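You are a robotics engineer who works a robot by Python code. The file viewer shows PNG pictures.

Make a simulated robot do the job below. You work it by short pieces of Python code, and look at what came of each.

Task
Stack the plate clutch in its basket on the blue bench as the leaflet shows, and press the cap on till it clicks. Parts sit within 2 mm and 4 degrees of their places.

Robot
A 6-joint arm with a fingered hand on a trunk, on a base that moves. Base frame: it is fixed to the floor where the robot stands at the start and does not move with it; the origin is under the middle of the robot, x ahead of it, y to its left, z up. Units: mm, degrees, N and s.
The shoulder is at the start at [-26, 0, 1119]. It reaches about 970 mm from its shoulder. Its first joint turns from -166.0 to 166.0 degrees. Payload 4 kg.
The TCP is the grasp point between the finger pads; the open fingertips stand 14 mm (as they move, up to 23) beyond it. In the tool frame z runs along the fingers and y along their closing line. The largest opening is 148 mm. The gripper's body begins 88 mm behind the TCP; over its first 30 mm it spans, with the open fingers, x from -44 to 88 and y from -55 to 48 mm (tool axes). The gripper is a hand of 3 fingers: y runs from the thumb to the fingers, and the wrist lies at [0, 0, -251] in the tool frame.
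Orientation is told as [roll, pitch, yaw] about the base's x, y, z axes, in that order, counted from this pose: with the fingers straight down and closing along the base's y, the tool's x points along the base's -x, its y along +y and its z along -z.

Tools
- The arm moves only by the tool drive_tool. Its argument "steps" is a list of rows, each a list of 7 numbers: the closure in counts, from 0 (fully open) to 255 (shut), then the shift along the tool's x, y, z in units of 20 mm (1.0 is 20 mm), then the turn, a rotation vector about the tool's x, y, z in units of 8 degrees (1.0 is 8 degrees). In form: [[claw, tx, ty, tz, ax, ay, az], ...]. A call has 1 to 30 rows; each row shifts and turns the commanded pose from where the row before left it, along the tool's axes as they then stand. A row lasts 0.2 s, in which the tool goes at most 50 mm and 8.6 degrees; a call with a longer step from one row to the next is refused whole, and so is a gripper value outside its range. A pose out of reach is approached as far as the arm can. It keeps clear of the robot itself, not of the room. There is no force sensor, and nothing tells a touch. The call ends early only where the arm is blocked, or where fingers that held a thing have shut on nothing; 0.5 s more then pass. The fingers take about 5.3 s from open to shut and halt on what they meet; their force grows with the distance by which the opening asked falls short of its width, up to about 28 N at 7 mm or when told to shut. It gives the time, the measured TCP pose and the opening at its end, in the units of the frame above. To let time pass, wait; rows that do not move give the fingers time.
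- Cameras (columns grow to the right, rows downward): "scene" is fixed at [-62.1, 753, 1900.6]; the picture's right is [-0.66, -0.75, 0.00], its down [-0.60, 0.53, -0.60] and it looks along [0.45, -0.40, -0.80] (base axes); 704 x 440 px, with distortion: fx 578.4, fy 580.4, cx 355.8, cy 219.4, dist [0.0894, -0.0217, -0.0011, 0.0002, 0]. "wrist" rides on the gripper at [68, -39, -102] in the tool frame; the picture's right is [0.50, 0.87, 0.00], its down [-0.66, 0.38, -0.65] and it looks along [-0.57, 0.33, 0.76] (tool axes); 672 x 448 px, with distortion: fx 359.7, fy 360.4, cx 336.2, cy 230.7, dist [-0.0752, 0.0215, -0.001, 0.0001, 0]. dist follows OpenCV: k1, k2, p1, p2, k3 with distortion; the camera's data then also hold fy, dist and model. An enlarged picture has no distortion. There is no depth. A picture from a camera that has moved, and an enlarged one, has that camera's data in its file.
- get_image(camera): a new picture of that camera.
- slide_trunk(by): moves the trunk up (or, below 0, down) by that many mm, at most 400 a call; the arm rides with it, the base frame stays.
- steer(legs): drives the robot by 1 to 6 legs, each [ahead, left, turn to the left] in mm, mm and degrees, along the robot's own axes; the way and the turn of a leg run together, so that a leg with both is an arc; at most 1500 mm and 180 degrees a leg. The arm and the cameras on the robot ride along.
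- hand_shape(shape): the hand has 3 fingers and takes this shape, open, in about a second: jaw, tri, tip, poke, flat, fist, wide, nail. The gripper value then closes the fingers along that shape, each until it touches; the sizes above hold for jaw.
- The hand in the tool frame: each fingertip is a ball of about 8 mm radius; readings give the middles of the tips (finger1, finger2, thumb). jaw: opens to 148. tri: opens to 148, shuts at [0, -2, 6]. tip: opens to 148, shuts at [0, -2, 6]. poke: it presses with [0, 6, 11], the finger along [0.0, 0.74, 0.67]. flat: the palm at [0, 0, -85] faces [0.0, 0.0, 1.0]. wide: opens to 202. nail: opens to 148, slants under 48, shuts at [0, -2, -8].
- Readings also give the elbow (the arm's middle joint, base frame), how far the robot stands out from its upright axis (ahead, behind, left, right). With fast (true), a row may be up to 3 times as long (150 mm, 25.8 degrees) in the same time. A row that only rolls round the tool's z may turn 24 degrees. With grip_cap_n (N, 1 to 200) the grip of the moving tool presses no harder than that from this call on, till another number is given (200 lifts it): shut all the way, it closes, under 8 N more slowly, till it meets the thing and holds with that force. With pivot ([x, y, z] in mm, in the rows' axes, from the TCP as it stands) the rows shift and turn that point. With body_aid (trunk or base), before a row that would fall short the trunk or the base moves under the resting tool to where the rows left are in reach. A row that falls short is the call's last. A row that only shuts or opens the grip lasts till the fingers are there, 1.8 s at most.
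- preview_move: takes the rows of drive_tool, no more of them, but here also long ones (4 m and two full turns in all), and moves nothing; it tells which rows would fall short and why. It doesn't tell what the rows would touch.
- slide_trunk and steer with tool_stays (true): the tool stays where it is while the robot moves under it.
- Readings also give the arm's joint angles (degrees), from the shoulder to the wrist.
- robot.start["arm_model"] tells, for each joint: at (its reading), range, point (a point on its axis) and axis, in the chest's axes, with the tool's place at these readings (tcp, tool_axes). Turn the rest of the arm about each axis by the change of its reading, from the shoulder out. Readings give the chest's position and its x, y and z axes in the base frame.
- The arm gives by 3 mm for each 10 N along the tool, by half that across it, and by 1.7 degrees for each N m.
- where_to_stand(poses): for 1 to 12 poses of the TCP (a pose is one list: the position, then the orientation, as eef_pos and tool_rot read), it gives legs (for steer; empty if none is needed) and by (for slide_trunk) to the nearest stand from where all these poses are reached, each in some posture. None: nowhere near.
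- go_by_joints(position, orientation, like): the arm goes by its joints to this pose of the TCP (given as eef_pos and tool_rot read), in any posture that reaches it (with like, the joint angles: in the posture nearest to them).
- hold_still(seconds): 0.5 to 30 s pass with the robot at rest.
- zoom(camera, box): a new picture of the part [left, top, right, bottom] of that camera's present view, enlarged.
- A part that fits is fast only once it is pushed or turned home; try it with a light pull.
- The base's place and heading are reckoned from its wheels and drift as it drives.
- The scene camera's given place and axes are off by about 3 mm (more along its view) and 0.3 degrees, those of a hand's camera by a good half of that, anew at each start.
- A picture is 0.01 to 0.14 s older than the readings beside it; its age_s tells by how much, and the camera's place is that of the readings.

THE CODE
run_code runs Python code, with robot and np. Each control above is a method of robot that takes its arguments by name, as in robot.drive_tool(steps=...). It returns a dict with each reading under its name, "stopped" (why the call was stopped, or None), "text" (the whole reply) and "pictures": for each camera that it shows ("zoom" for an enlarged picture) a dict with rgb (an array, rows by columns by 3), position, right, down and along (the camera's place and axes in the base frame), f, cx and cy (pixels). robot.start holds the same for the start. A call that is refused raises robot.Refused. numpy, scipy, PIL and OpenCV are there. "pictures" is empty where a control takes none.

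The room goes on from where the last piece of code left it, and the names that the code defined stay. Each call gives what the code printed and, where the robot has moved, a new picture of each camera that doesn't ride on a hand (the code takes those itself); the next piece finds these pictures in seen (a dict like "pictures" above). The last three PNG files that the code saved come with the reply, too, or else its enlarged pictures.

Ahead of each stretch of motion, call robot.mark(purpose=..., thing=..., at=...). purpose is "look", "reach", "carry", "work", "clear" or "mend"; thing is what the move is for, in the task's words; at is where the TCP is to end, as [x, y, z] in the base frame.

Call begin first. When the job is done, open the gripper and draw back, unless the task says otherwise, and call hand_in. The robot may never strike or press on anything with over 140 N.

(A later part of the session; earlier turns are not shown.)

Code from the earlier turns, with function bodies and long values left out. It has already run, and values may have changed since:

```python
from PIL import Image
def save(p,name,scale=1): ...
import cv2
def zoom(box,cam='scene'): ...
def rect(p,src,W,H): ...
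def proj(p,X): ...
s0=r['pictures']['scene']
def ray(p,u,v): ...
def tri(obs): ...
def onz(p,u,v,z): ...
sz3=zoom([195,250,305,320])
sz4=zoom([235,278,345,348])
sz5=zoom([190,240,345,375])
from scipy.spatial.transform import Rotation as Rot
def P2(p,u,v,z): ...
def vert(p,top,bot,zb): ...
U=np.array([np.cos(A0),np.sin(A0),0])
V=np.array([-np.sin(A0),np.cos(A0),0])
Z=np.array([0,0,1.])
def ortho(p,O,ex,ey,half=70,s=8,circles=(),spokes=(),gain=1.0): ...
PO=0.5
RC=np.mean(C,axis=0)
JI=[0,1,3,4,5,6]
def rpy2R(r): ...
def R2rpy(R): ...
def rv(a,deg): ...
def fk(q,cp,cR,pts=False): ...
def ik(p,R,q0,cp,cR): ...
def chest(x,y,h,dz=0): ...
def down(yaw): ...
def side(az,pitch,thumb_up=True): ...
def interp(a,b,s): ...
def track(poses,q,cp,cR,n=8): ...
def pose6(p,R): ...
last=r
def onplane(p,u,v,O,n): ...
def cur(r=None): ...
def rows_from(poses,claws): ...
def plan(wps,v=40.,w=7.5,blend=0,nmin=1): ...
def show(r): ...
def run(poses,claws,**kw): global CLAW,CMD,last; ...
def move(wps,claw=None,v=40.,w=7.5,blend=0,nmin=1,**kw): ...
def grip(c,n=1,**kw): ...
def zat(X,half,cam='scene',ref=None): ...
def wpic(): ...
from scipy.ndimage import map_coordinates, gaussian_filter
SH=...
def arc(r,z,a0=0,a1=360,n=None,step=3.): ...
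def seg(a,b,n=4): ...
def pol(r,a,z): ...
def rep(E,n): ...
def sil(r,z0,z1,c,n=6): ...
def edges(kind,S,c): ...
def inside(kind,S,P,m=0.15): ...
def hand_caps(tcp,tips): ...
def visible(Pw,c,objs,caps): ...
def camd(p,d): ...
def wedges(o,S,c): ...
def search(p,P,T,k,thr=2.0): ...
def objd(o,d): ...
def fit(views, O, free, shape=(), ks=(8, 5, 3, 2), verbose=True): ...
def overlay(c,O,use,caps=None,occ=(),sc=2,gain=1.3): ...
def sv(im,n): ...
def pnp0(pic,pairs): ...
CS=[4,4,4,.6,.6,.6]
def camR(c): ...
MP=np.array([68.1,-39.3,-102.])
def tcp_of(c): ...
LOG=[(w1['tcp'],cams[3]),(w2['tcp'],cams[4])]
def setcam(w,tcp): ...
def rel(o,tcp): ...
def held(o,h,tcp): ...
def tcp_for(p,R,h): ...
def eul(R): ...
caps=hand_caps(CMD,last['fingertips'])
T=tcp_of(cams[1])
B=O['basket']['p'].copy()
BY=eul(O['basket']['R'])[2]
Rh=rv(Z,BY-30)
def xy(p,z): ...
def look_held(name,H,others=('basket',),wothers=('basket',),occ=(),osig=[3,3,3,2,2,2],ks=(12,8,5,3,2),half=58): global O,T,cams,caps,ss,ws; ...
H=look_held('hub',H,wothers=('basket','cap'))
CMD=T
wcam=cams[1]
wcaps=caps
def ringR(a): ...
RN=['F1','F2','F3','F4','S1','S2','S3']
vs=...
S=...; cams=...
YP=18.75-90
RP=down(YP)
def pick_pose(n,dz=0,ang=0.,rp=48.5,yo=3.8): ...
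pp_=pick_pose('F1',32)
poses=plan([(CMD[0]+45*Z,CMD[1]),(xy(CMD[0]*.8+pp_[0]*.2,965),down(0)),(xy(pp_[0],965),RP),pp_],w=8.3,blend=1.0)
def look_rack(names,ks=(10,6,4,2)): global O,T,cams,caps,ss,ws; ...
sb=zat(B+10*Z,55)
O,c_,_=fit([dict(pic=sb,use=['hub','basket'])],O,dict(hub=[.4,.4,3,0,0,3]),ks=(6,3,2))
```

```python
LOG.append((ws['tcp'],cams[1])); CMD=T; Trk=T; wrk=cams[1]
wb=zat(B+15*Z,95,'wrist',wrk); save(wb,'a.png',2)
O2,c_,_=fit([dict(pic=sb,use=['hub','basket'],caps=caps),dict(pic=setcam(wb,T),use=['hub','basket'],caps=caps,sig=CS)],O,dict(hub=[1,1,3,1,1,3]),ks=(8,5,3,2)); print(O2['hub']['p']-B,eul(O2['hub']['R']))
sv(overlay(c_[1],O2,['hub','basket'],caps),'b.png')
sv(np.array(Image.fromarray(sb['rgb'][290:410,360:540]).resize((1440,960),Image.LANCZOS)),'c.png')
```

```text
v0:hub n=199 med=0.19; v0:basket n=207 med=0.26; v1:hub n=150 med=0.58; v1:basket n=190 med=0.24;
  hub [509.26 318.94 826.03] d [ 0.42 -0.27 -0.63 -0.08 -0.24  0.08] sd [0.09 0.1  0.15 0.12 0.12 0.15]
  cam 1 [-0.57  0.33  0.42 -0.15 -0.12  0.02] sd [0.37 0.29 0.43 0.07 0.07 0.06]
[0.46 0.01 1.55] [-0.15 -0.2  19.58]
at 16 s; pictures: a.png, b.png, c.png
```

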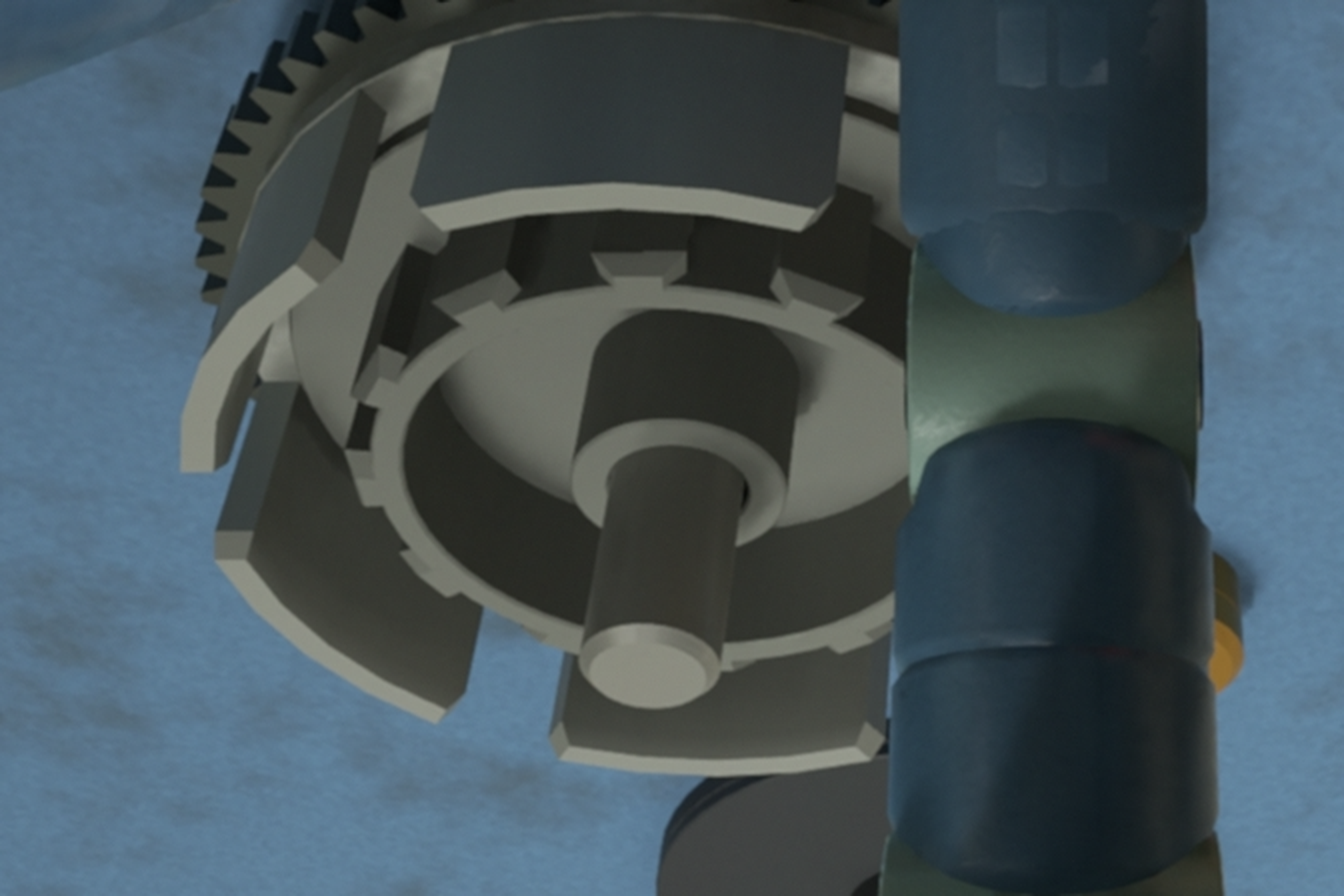

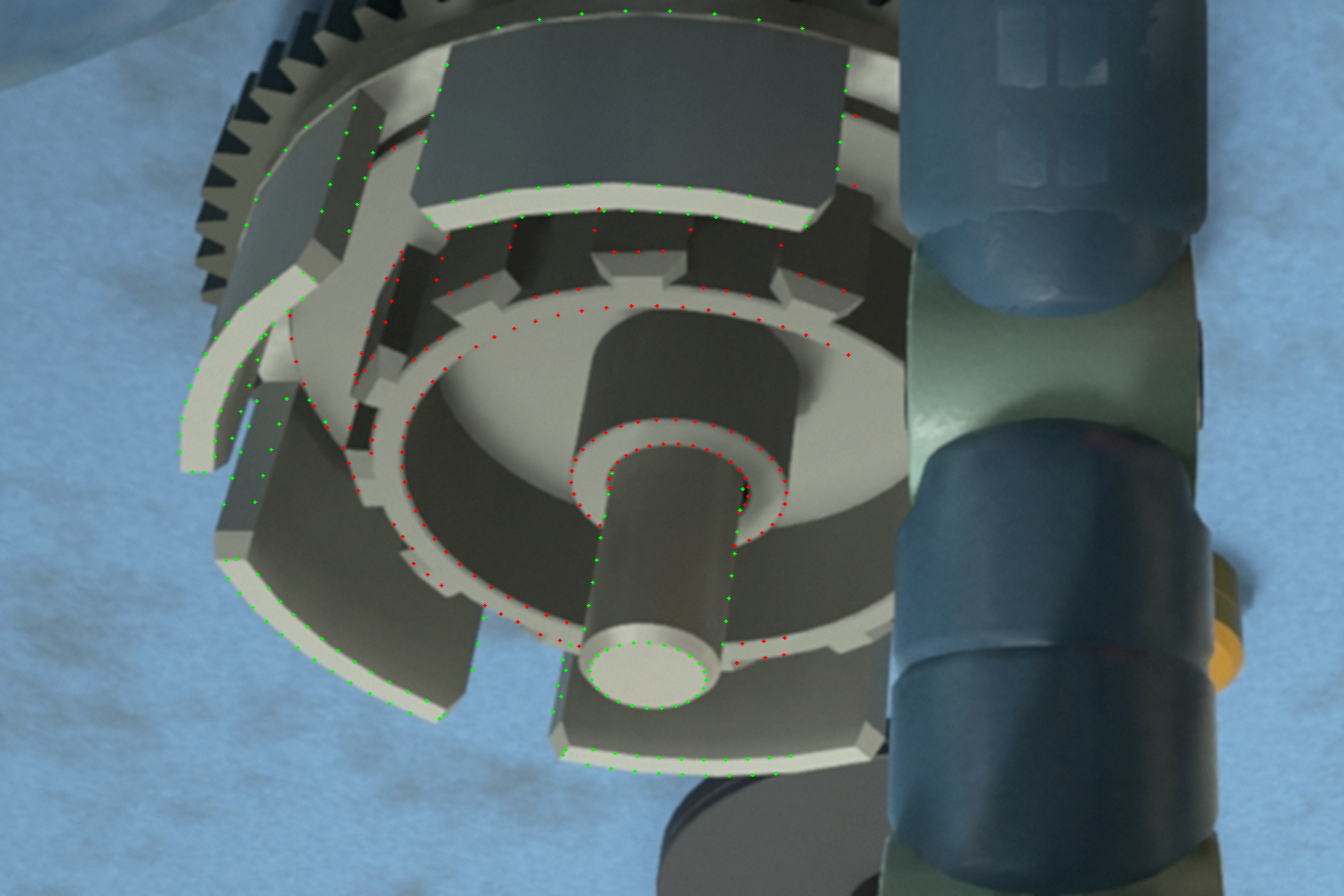

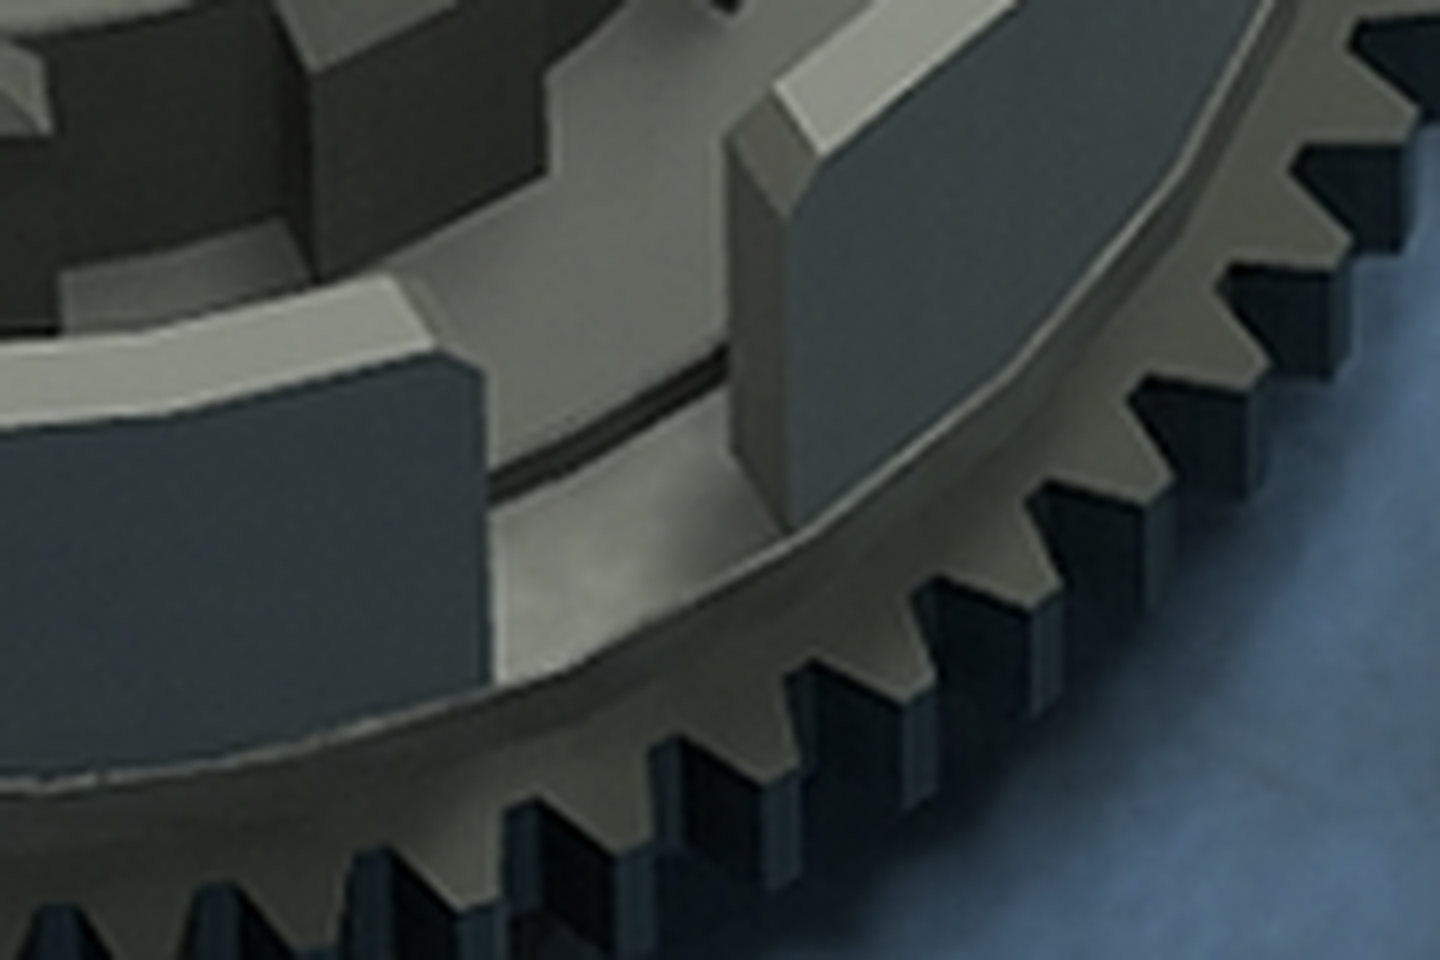

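```python
O['hub']=O2['hub']
def balls(im,c,T,tips,sc=2,R=8):
    for t in tips:
        X=T[0]+T[1]@np.array(t); d=X-c['position']; d/=np.linalg.norm(d); a=np.cross(d,Z); a/=np.linalg.norm(a); b=np.cross(d,a)
        for th in np.radians(np.arange(0,360,10)):
            u,v=proj(c,X+R*(a*np.cos(th)+b*np.sin(th)))[0]; cv2.circle(im,(int(u*sc),int(v*sc)),2,(255,255,255),-1)
    return im
wf=setcam(zat(T[0],130,'wrist',wrk),T)
sv(balls(overlay(wf,O,['F1']),wf,T,last['fingertips']),'a.png')
sv(balls(overlay(ss,O,['F1']),ss,T,last['fingertips']),'b.png')
```

```text
at 16 s; pictures: a.png, b.png
```

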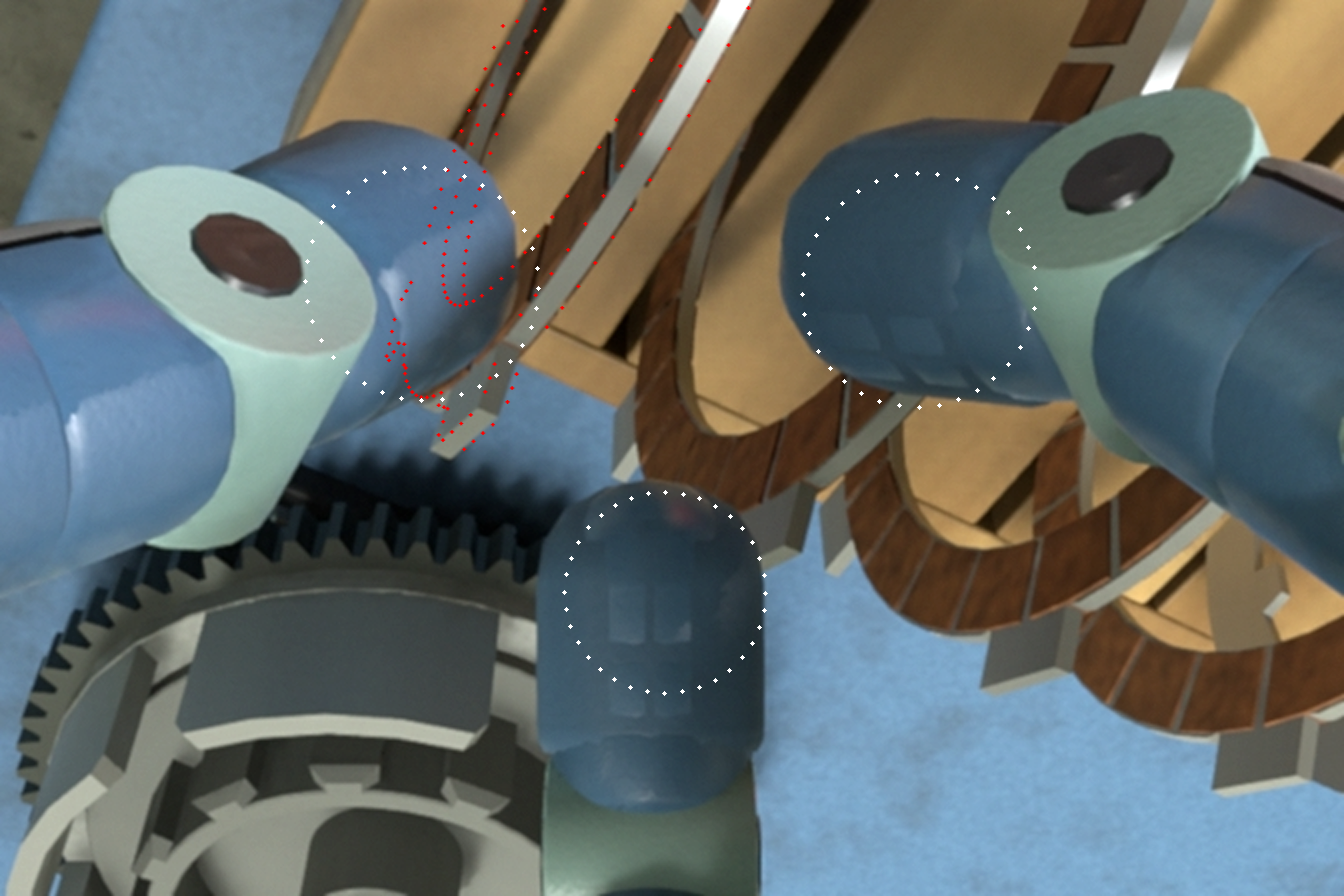

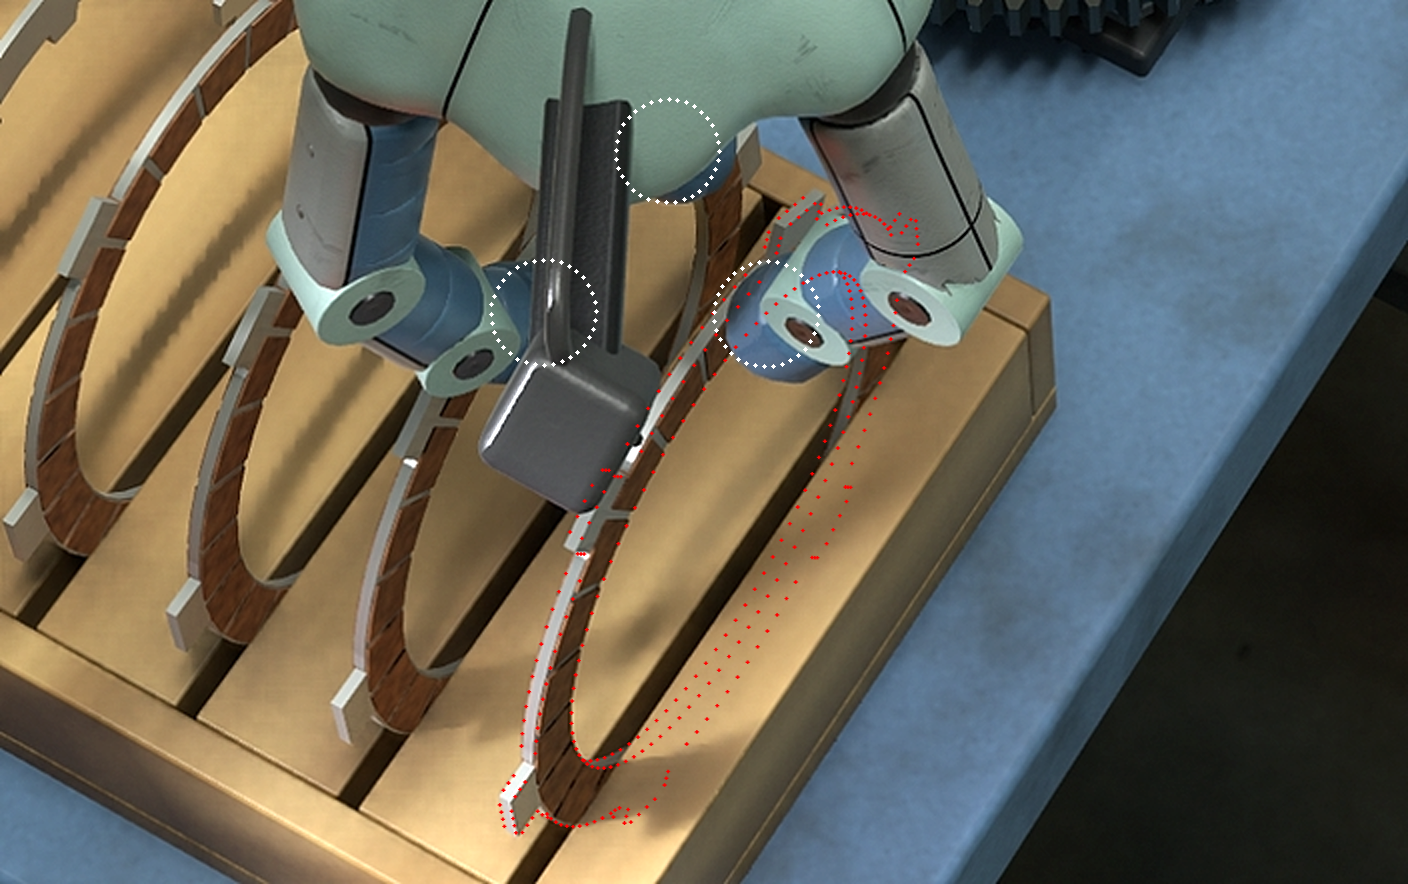

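```python
MP=MP+np.array([.3,1.5,-.8]); CMD=tcp_of(wrk)
move([pick_pose('F1',16,yo=3.5),pick_pose('F1',0,yo=3.5)],v=14)
grip(255,grip_cap_n=200)
look_rack(['F1','F2','F3','F4'],ks=(6,4,2))
wf=setcam(zat(T[0],130,'wrist',cams[1]),T)
sv(balls(overlay(wf,O,['F1']),wf,T,last['fingertips']),'c.png')
```

```text
t 17.5 pos [400.8 479.3 917.8] rot [0.0, -0.4, -70.8] err [-3.15 -0.79  4.89] [-0.38 -0.13  0.45] open 23.4 tips [[16.7, 9.9, 5.4], [-17.0, 9.1, 6.2], [-0.3, -19.8, 6.0]] q [-47.9, 22.7, 0.0, 117.3, -10.6, 35.3, 37.2] stopped None
t 19.2 pos [400.5 479.2 917.8] rot [-0.1, -0.4, -70.8] err [-3.45 -0.89  4.89] [-0.41 -0.04  0.45] open 1.8 tips [[3.7, 4.5, 4.1], [-3.4, 4.2, 3.7], [0.7, -8.8, 5.8]] q [-47.8, 22.7, 0.0, 117.3, -10.5, 35.3, 37.1] stopped None
v0:F1 n=51 med=0.32; v0:F2 n=71 med=0.29; v0:F3 n=84 med=0.40; v0:F4 n=113 med=0.32; v0:rack n=46 med=0.15; v1:F1 n=131 med=0.40; v1:F2 n=85 med=0.42; v1:F3 n=119 med=0.56; v1:F4 n=94 med=0.54; v1:rack n=79 med=0.21;
  F1 [400.54 480.21 860.77] d [-0.09  1.25  2.36  1.33  1.04 -0.09] sd [0.32 0.17 0.67 0.24 0.19 0.18]
  F2 [430.89 489.51 859.13] d [ 0.74  0.15 -1.    0.32 -0.17  0.48] sd [0.42 0.18 0.74 0.19 0.21 0.3 ]
  F3 [461.44 499.58 858.66] d [-0.08  0.1   0.08  0.36  0.06  0.1 ] sd [0.34 0.16 0.61 0.21 0.23 0.22]
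  F4 [492.17 510.03 858.71] d [ 0.2   0.09 -0.04  0.08 -0.15  0.23] sd [0.35 0.15 0.63 0.17 0.19 0.18]
  rack [491.11 509.66 835.2 ] d [-0.08 -0.02  0.25  0.    0.    0.  ] sd [0.23 0.13 0.57 0.   0.   0.  ]
  cam 1 [ 0.05 -0.94  1.18  0.08  0.01  0.2 ] sd [0.4  0.45 0.54 0.15 0.11 0.06]
tcp [404.15 479.5  914.  ] [  0.02   0.08 -71.05] ring in tool [ 1.77 -3.2  53.23]
at 19 s; pictures: scene, a.png, b.png, c.png
```

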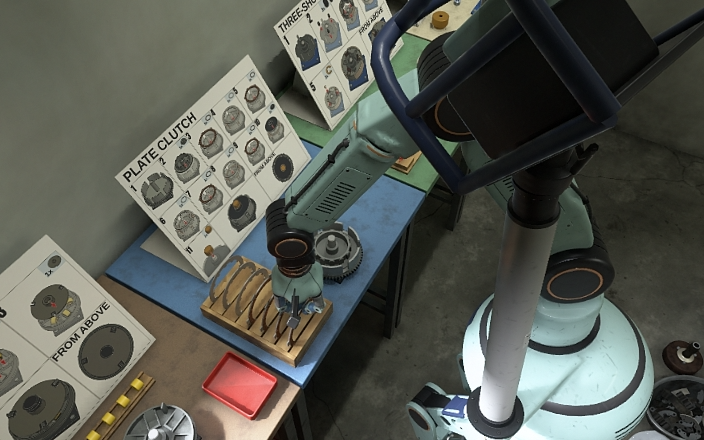

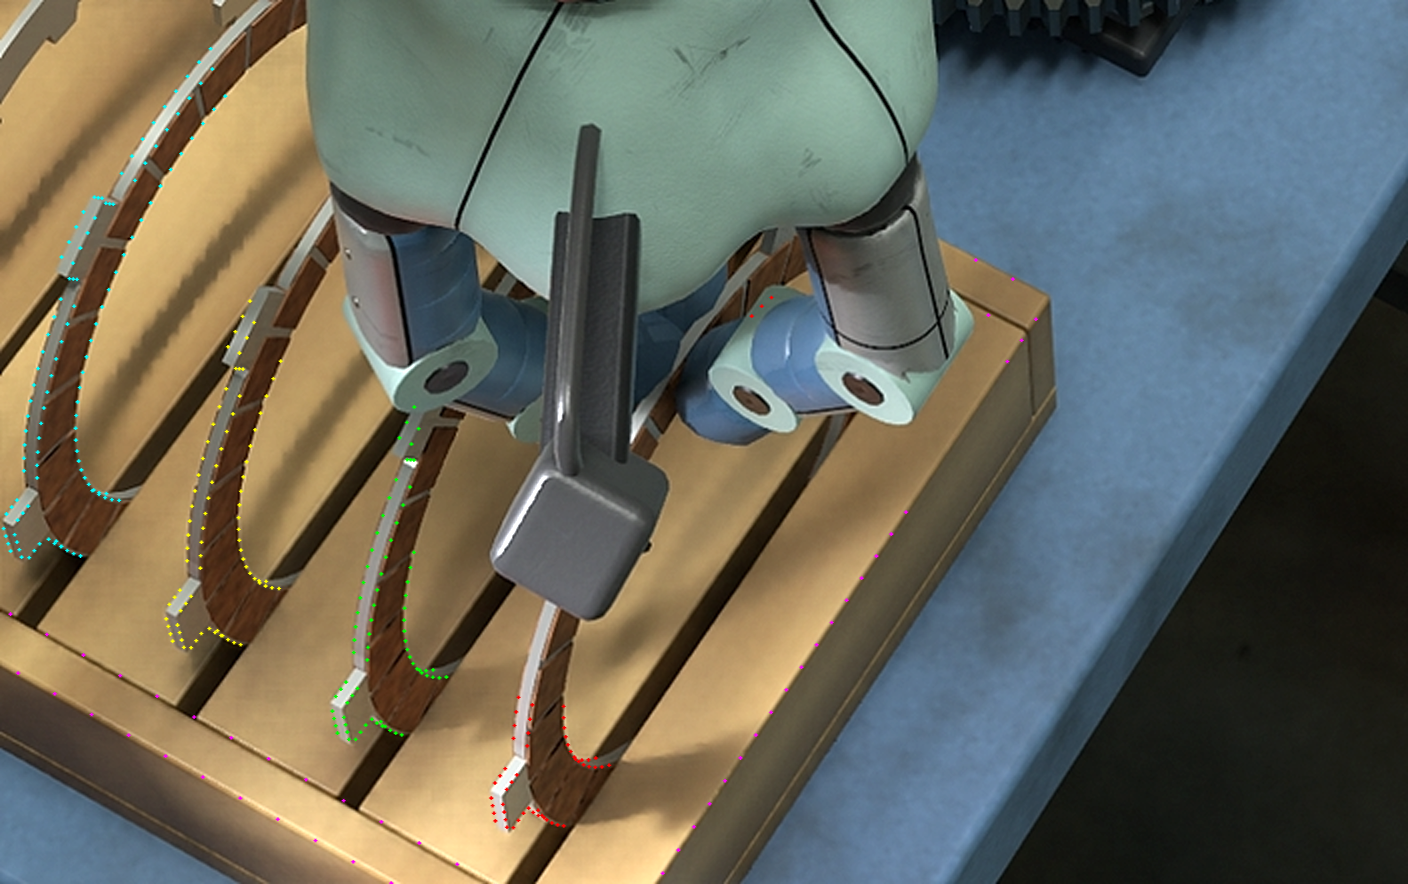

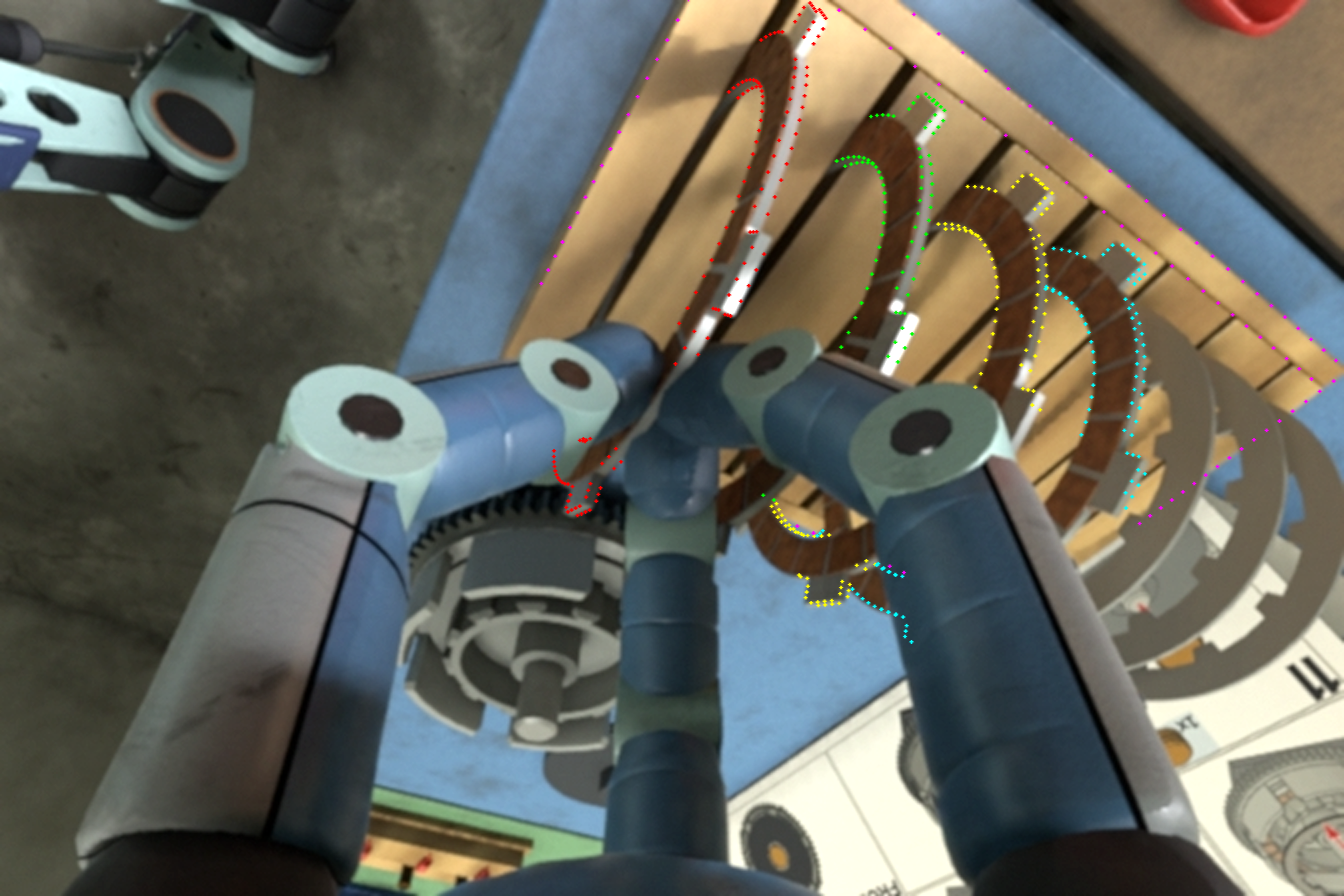

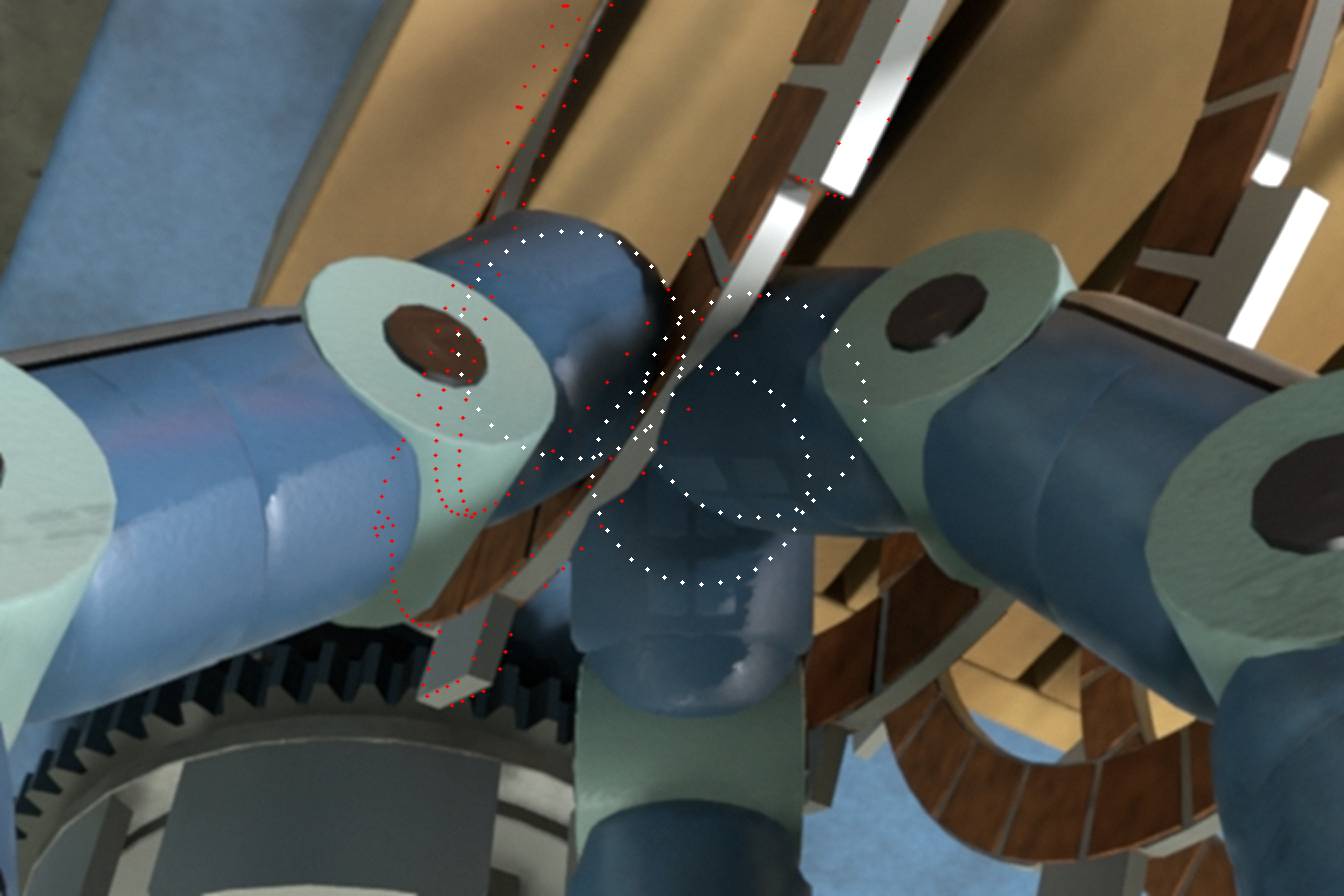

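```python
from scipy.spatial import cKDTree
CMD=T; H=rel(O['F1'],T)
def cloud(o):
    k=o['kind']
    if k=='rack':
        g=np.mgrid[-115:116:5,-72:73:4].reshape(2,-1).T; P=np.c_[g,np.zeros(len(g))]
    else: P=edges(k,SH,np.array([300,0,300.]))[:,:3]
    return P@o['R'].T+o['p']
def clear(poses,name=None,H=None,skip=()):
    st=[n for n in O if n!=name and n not in skip]; pts=[cloud(O[n]) for n in st]; lab=np.concatenate([[n]*len(p) for n,p in zip(st,pts)]); kd=cKDTree(np.vstack(pts)); out=[]
    for a,b in zip(poses[:-1],poses[1:]):
        m1=(999,'');m2=(999,'')
        for s in (.33,.66,1):
            t=interp(a,b,s)
            if name:
                d,i=kd.query(cloud(held(O[name],H,t))); m1=min(m1,(d.min(),lab[i[d.argmin()]]))
            for p,q,r in hand_caps(t,last['fingertips']):
                d,i=kd.query(p+(q-p)*np.linspace(0,1,6)[:,None]); m2=min(m2,(d.min()-r,lab[i[d.argmin()]]))
        out.append(f"{m1[0]:.0f}{m1[1]}/{m2[0]:.0f}{m2[1]}")
    print(len(out),' '.join(out))
AZ=BY+30
def dirs(az): a=np.array(pol(1,az,0)); return a,np.cross(Z,a)
def ring_goal(tilt,spin=0.,az=AZ):
    a,l=dirs(az); return rv(l,tilt)@np.c_[l,-a,Z]@rv(Z,spin)
print(np.linalg.det(ring_goal(0)))
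def carry_plan(name,H,goal,lift=55,zmid=990):
    a=(CMD[0]+lift*Z,CMD[1]); m=interp(a,goal,.3); m=(xy(a[0]-85*V,zmid),m[1]); m2=interp(a,goal,.85); m2=(xy(goal[0],goal[0][2]+45),m2[1])
    return plan([a,m,m2,goal],v=32,w=8.2,blend=.8)
goal=tcp_for(B+68*Z,ring_goal(10),H); print(goal[0],goal[1])
poses=carry_plan('F1',H,goal); clear(poses,'F1',H)
print(robot.preview_move(steps=rows_from(poses,[255]*40))['text'])
cp=np.array(last['chest position']);cR=np.array(last['chest axes']).T
print(track(poses,np.array(last['joint angles'])[JI],cp,cR,1).round()[::2])
```

```text
1.0
[498.58 266.97 899.04] [[ 0.99 -0.04  0.16]
 [-0.16 -0.18  0.97]
 [-0.01 -0.98 -0.18]]
20 1rack/6F2 1rack/17F2 12rack/34F2 26F2/47F2 23F2/52F2 22F2/58F2 21F2/68F2 19F2/78F2 13F2/86F2 9F2/85basket 10F2/77basket 19F2/71basket 33F2/66basket 45F2/64basket 54basket/63basket 52basket/59basket 48basket/49basket 39basket/32basket 33basket/21basket 28basket/15basket
every row is in reach
fingertips at the last pose, as now bent (base frame): [[500.0, 269.0, 900.0], [493.0, 271.0, 899.0], [497.0, 273.0, 911.0]]
[[-47.  22. 117. -10.  36.  36.   0.]
 [-45.  16. 116.  -4.  42.  32.   0.]
 [-34.  14. 118.  13.  44.  20.   0.]
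 [-23.  14. 119.  28.  50.  10.   0.]
 [-12.  17. 120.  40.  56.   3.   0.]
 [ -3.  22. 120.  49.  62.  -0.   0.]
 [  6.  28. 119.  56.  69.  -1.   0.]
 [ 13.  35. 118.  62.  75.   0.   0.]
 [ 18.  41. 119.  69.  79.   2.   0.]
 [ 20.  49. 121.  78.  82.   1.   0.]]
at 19 s; pictures: scene
```

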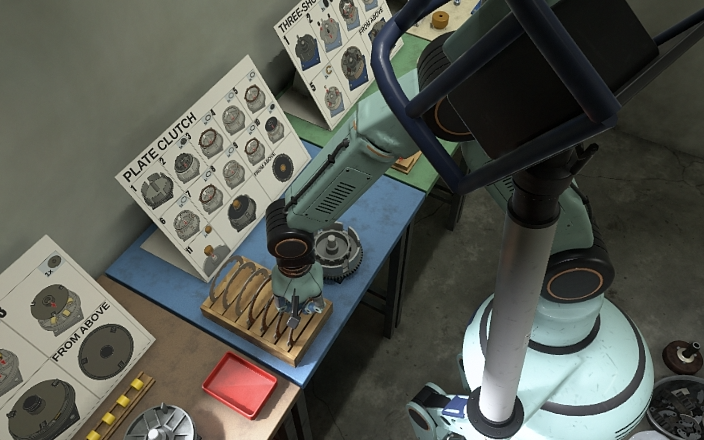

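```python
def carry_plan(name,H,goal,lift=70,zmid=1010,side_=105):
    a=(CMD[0]+lift*Z,CMD[1]); m=interp(a,goal,.22); m=(xy(a[0]-side_*V,zmid),m[1]); m2=interp(a,goal,.85); m2=(xy(goal[0],goal[0][2]+45),m2[1])
    return plan([a,m,m2,goal],v=34,w=8.2,blend=.8)
poses=carry_plan('F1',H,goal); clear(poses,'F1',H)
robot.mark(purpose='carry',thing='friction plate',at=[499,267,868])
run(poses,[255]*(len(poses)-1))
ws=wpic(); ss=zat(B+45*Z,58); O['F1']=held(O['F1'],H,CMD)
sv(overlay(ss,O,['F1','basket']),'a.png'); sv(overlay(setcam(ws,CMD),O,['F1','basket']),'b.png')
```

```text
21 1rack/6F2 1rack/17F2 17rack/38F2 28F2/58F2 28F2/68F2 28F2/81F2 28F2/98F2 27F2/108F2 26F2/107basket 27F2/97basket 30F2/89basket 35F2/82basket 43F2/76basket 52F2/72basket 55basket/69basket 53basket/65basket 52basket/59basket 48basket/48basket 39basket/32basket 32basket/21basket 28basket/15basket
t 23.8 pos [496.8 266.3 903.1] rot [-79.0, -0.3, 170.8] err [-1.78 -0.67  4.06] [-0.53 -0.08  0.06] open 1.7 tips [[1.9, 3.9, 3.1], [-3.7, 2.8, 3.9], [-0.4, -8.4, 5.7]] q [20.1, 48.8, 0.0, 122.2, 79.3, 81.9, 1.3] stopped None
at 24 s; pictures: scene, a.png, b.png
```

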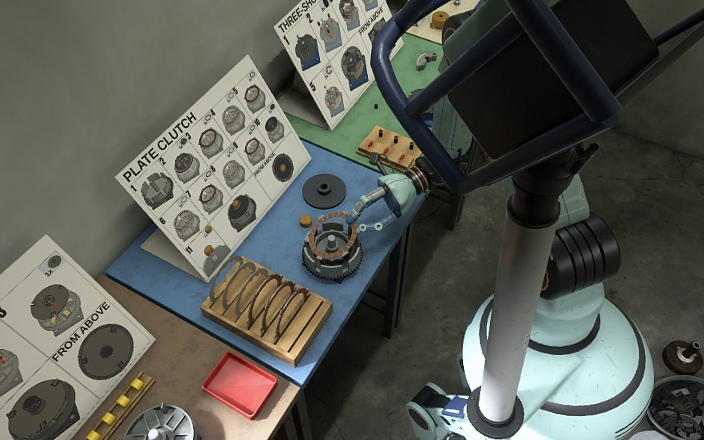

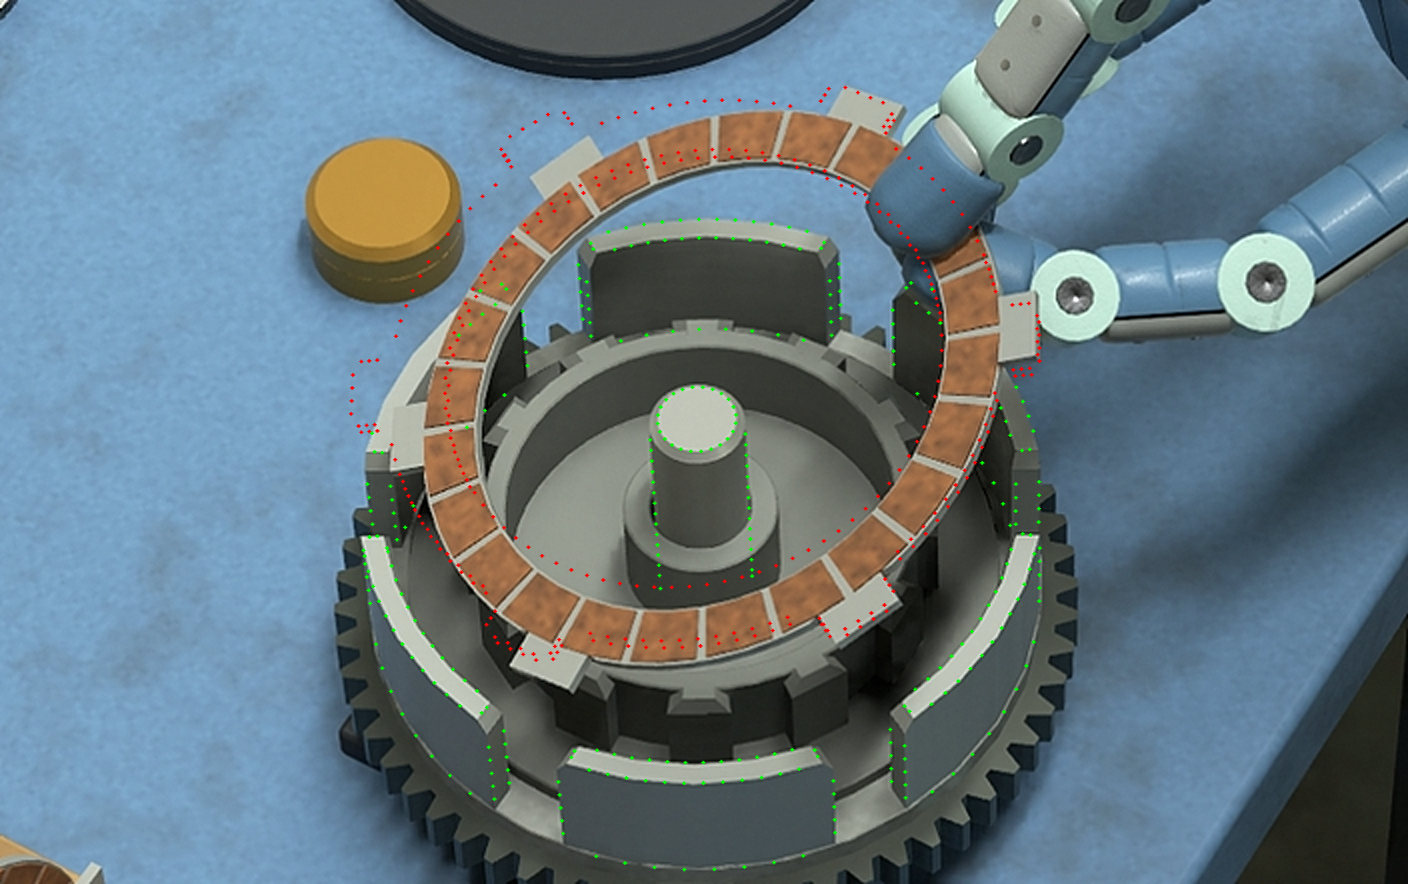

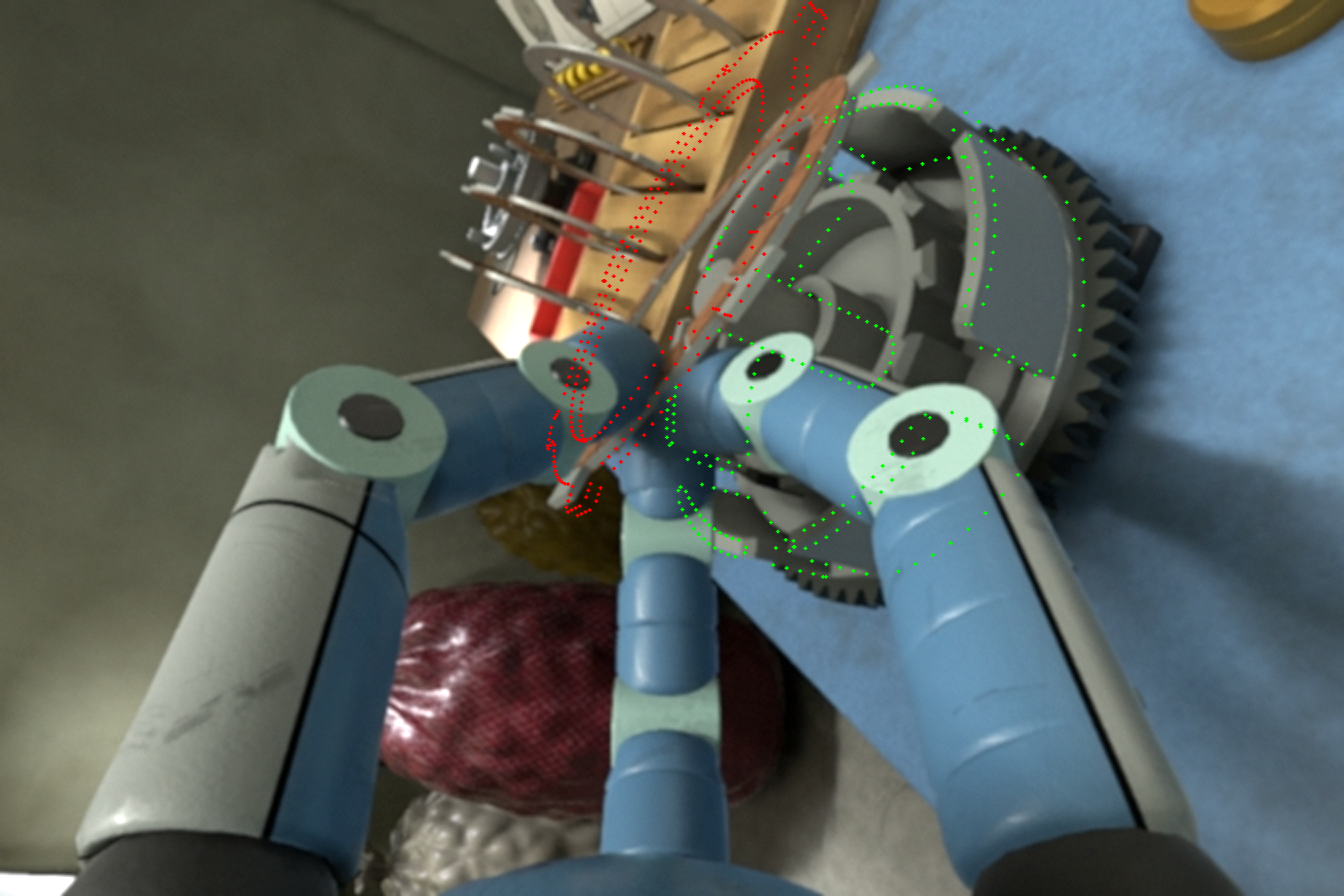

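```python
from scipy.optimize import minimize
def gradmaps(p,s):
    key='_gm%g'%s
    if key not in p:
        g=[gaussian_filter(np.sqrt(p['rgb'][...,i].astype(float)+4)*16,0.8) for i in range(3)]
        gy=[np.gradient(a,axis=0) for a in g]; gx=[np.gradient(a,axis=1) for a in g]
        xx=sum(a*a for a in gx);yy=sum(a*a for a in gy);xy_=sum(a*b for a,b in zip(gx,gy)); n=xx+yy+40
        p[key]=[gaussian_filter((xx-yy)/n,s),gaussian_filter(2*xy_/n,s)]
    return p[key]
def escore(p,c,P,T,s):
    A,Bm=gradmaps(p,s); uv=proj(c,P); t=proj(c,P+T*.2)-uv; t/=np.linalg.norm(t,axis=1)[:,None]+1e-9
    co=[uv[:,1]-PO,uv[:,0]-PO]
    return np.mean(map_coordinates(A,co,order=1)*(t[:,1]**2-t[:,0]**2)+map_coordinates(Bm,co,order=1)*(-2*t[:,0]*t[:,1]))
def coarse_cam(w,tcp,names,occ=()):
    c=setcam(w,tcp); caps=hand_caps(tcp,last['fingertips']); PT_=[wedges(O[n],SH,c['position']) for n in names]; P=np.vstack([a for a,b in PT_]);Tn=np.vstack([b for a,b in PT_])
    v=visible(P,c['position'],[O[n] for n in list(names)+list(occ)],caps); P,Tn=P[v],Tn[v]; Rc=camR(c)
    G=np.mgrid[-6:6.1:1,-6:6.1:1,-6:6.1:2].reshape(3,-1).T@Rc.T
    sc=[escore(w,c,P-g,Tn,1.5) for g in G]; g=G[int(np.argmax(sc))]; print('coarse cam',g,round(max(sc),2))
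    return tcp[0]+g,tcp[1]
def coarse_ring(name,ss,piv,caps,rng=(16,12,9),wv=None):
    o=O[name]; P,Tn=wedges(o,SH,ss['position']); v=visible(P,ss['position'],[o],caps); P,Tn=P[v],Tn[v]; res=[]
    def tf(x): M=Rot.from_rotvec(o['R']@np.radians(x[:3])).as_matrix(); return M,x[3]*ss['right']+x[4]*ss['down']
    def sc(x,s): M,t=tf(x); return -escore(ss,ss,(P-piv)@M.T+piv+t,Tn@M.T,s)
    for a in np.arange(-rng[0],rng[0]+1,2):
      for b in np.arange(-rng[1],rng[1]+1,3):
        for c in np.arange(-rng[2],rng[2]+1,1.5):
          for t in [(0,0),(1.5,0),(-1.5,0),(0,1.5),(0,-1.5)]:
            x=np.array([a,b,c,*t],float); res.append((sc(x,2.5),x))
    res.sort(key=lambda r:r[0]); best=[]
    for _,x in res[:10]:
        for s in (2.5,1.): r=minimize(sc,x,args=(s,),method='Nelder-Mead',options=dict(initial_simplex=np.vstack([x,x+np.eye(5)*.8]),xatol=.05,fatol=1e-4)); x=r.x
        best.append((r.fun,x))
    f,x=min(best,key=lambda r:r[0]); print('coarse ring',x,round(f,2)); M,t=tf(x)
    O[name]=dict(o,p=M@(o['p']-piv)+piv+t,R=M@o['R'])
def ring_state(o,az=None):
    az=AZ if az is None else az; a,l=dirs(az); n=o['R'][:,2]; d=o['p']-B
    sw=Rot.align_vectors([Z],[n])[0].as_matrix()@o['R']
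    return dict(far=round(d@a,2),left=round(d@l,2),z=round(d[2],2),tilt=round(np.degrees(np.arcsin(n@a)),2),roll=round(np.degrees(np.arcsin(n@l)),2),yaw=round(np.degrees(np.arctan2(sw[1,0],sw[0,0])),2))
STACK=['basket','hub']
def look_ring(name,H,coarse=True,rng=(16,12,9),shape=()):
    global O,T,cams,caps,ws,ss,wz
    ws=wpic(); T=coarse_cam(ws,CMD,['basket','hub']); O[name]=held(O[name],H,T); ss=zat((O[name]['p']+B+20*Z)/2,58); caps=hand_caps(T,last['fingertips'])
    if coarse: coarse_ring(name,ss,T[0]+T[1]@[0,-3,5],caps,rng)
    vs=[dict(pic=ss,use=[name,'basket','hub'],caps=caps),dict(pic=setcam(ws,T),use=[name,'basket','hub','cap'],occ=STACK[2:],caps=caps,sig=CS)]
    O,cams,S=fit(vs,O,{name:[3,3,3,3,3,3],'hub':[.2,.2,.1,0,0,2]},ks=(5,3,2,2),shape=shape); SH.update(S)
    T=tcp_of(cams[1]); H2=rel(O[name],T)
    print('tcp',T[0],'off cmd',T[0]-CMD[0],'in hand',H2[0],eul(H2[1]@HN.T),{k:float(v) for k,v in ring_state(O[name]).items()},'hub yaw',eul(O['hub']['R'])[2].round(2))
    sv(overlay(cams[0],O,[name,'basket','hub'],caps),'a.png'); sv(overlay(cams[1],O,[name,'basket','hub'],caps),'b.png')
    return H2
HN=RP.T@ringR(0)
H=look_ring('F1',H,shape=('fi','fo','ft','fT','fw'))
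o=O['F1']; sv(ortho(ss,o['p']+o['R'][:,2]*1.3,o['R'][:,0],o['R'][:,1],half=66,s=9,circles=(44.3,54.3)),'c.png')
```

```text
coarse cam [ 0.6  -2.37 -0.19] 0.32
coarse ring [10.17 -4.47 -0.86 -0.55  1.01] -0.67
v0:F1 n=276 med=0.33; v0:basket n=295 med=0.27; v0:hub n=242 med=0.22; v1:F1 n=210 med=0.40; v1:basket n=146 med=0.31; v1:hub n=117 med=0.44; v1:cap n=19 med=0.26;
  F1 [508.64 315.62 884.22] d [-0.44  0.41  0.8   0.24  0.9  -0.22] sd [0.07 0.06 0.11 0.1  0.09 0.07]
  hub [509.27 318.91 825.98] d [ 0.02 -0.03 -0.06  0.    0.   -0.05] sd [0.05 0.05 0.07 0.   0.   0.13]
  cam 1 [-1.22  0.69  1.51 -0.53 -0.27 -0.42] sd [0.33 0.23 0.34 0.09 0.07 0.1 ]
{'fi': np.float64(44.92), 'fo': np.float64(55.17), 'ft': np.float64(2.69), 'fT': np.float64(61.61), 'fw': np.float64(6.61)}
tcp [499.01 265.17 899.16] off cmd [ 0.42 -1.8   0.11] in hand [ 1.04  4.9  53.26] [-8.95  2.75  5.69] {'far': -3.27, 'left': -0.49, 'z': 59.73, 'tilt': 20.0, 'roll': -5.47, 'yaw': 167.47} hub yaw 19.54
at 24 s; pictures: a.png, b.png, c.png
```

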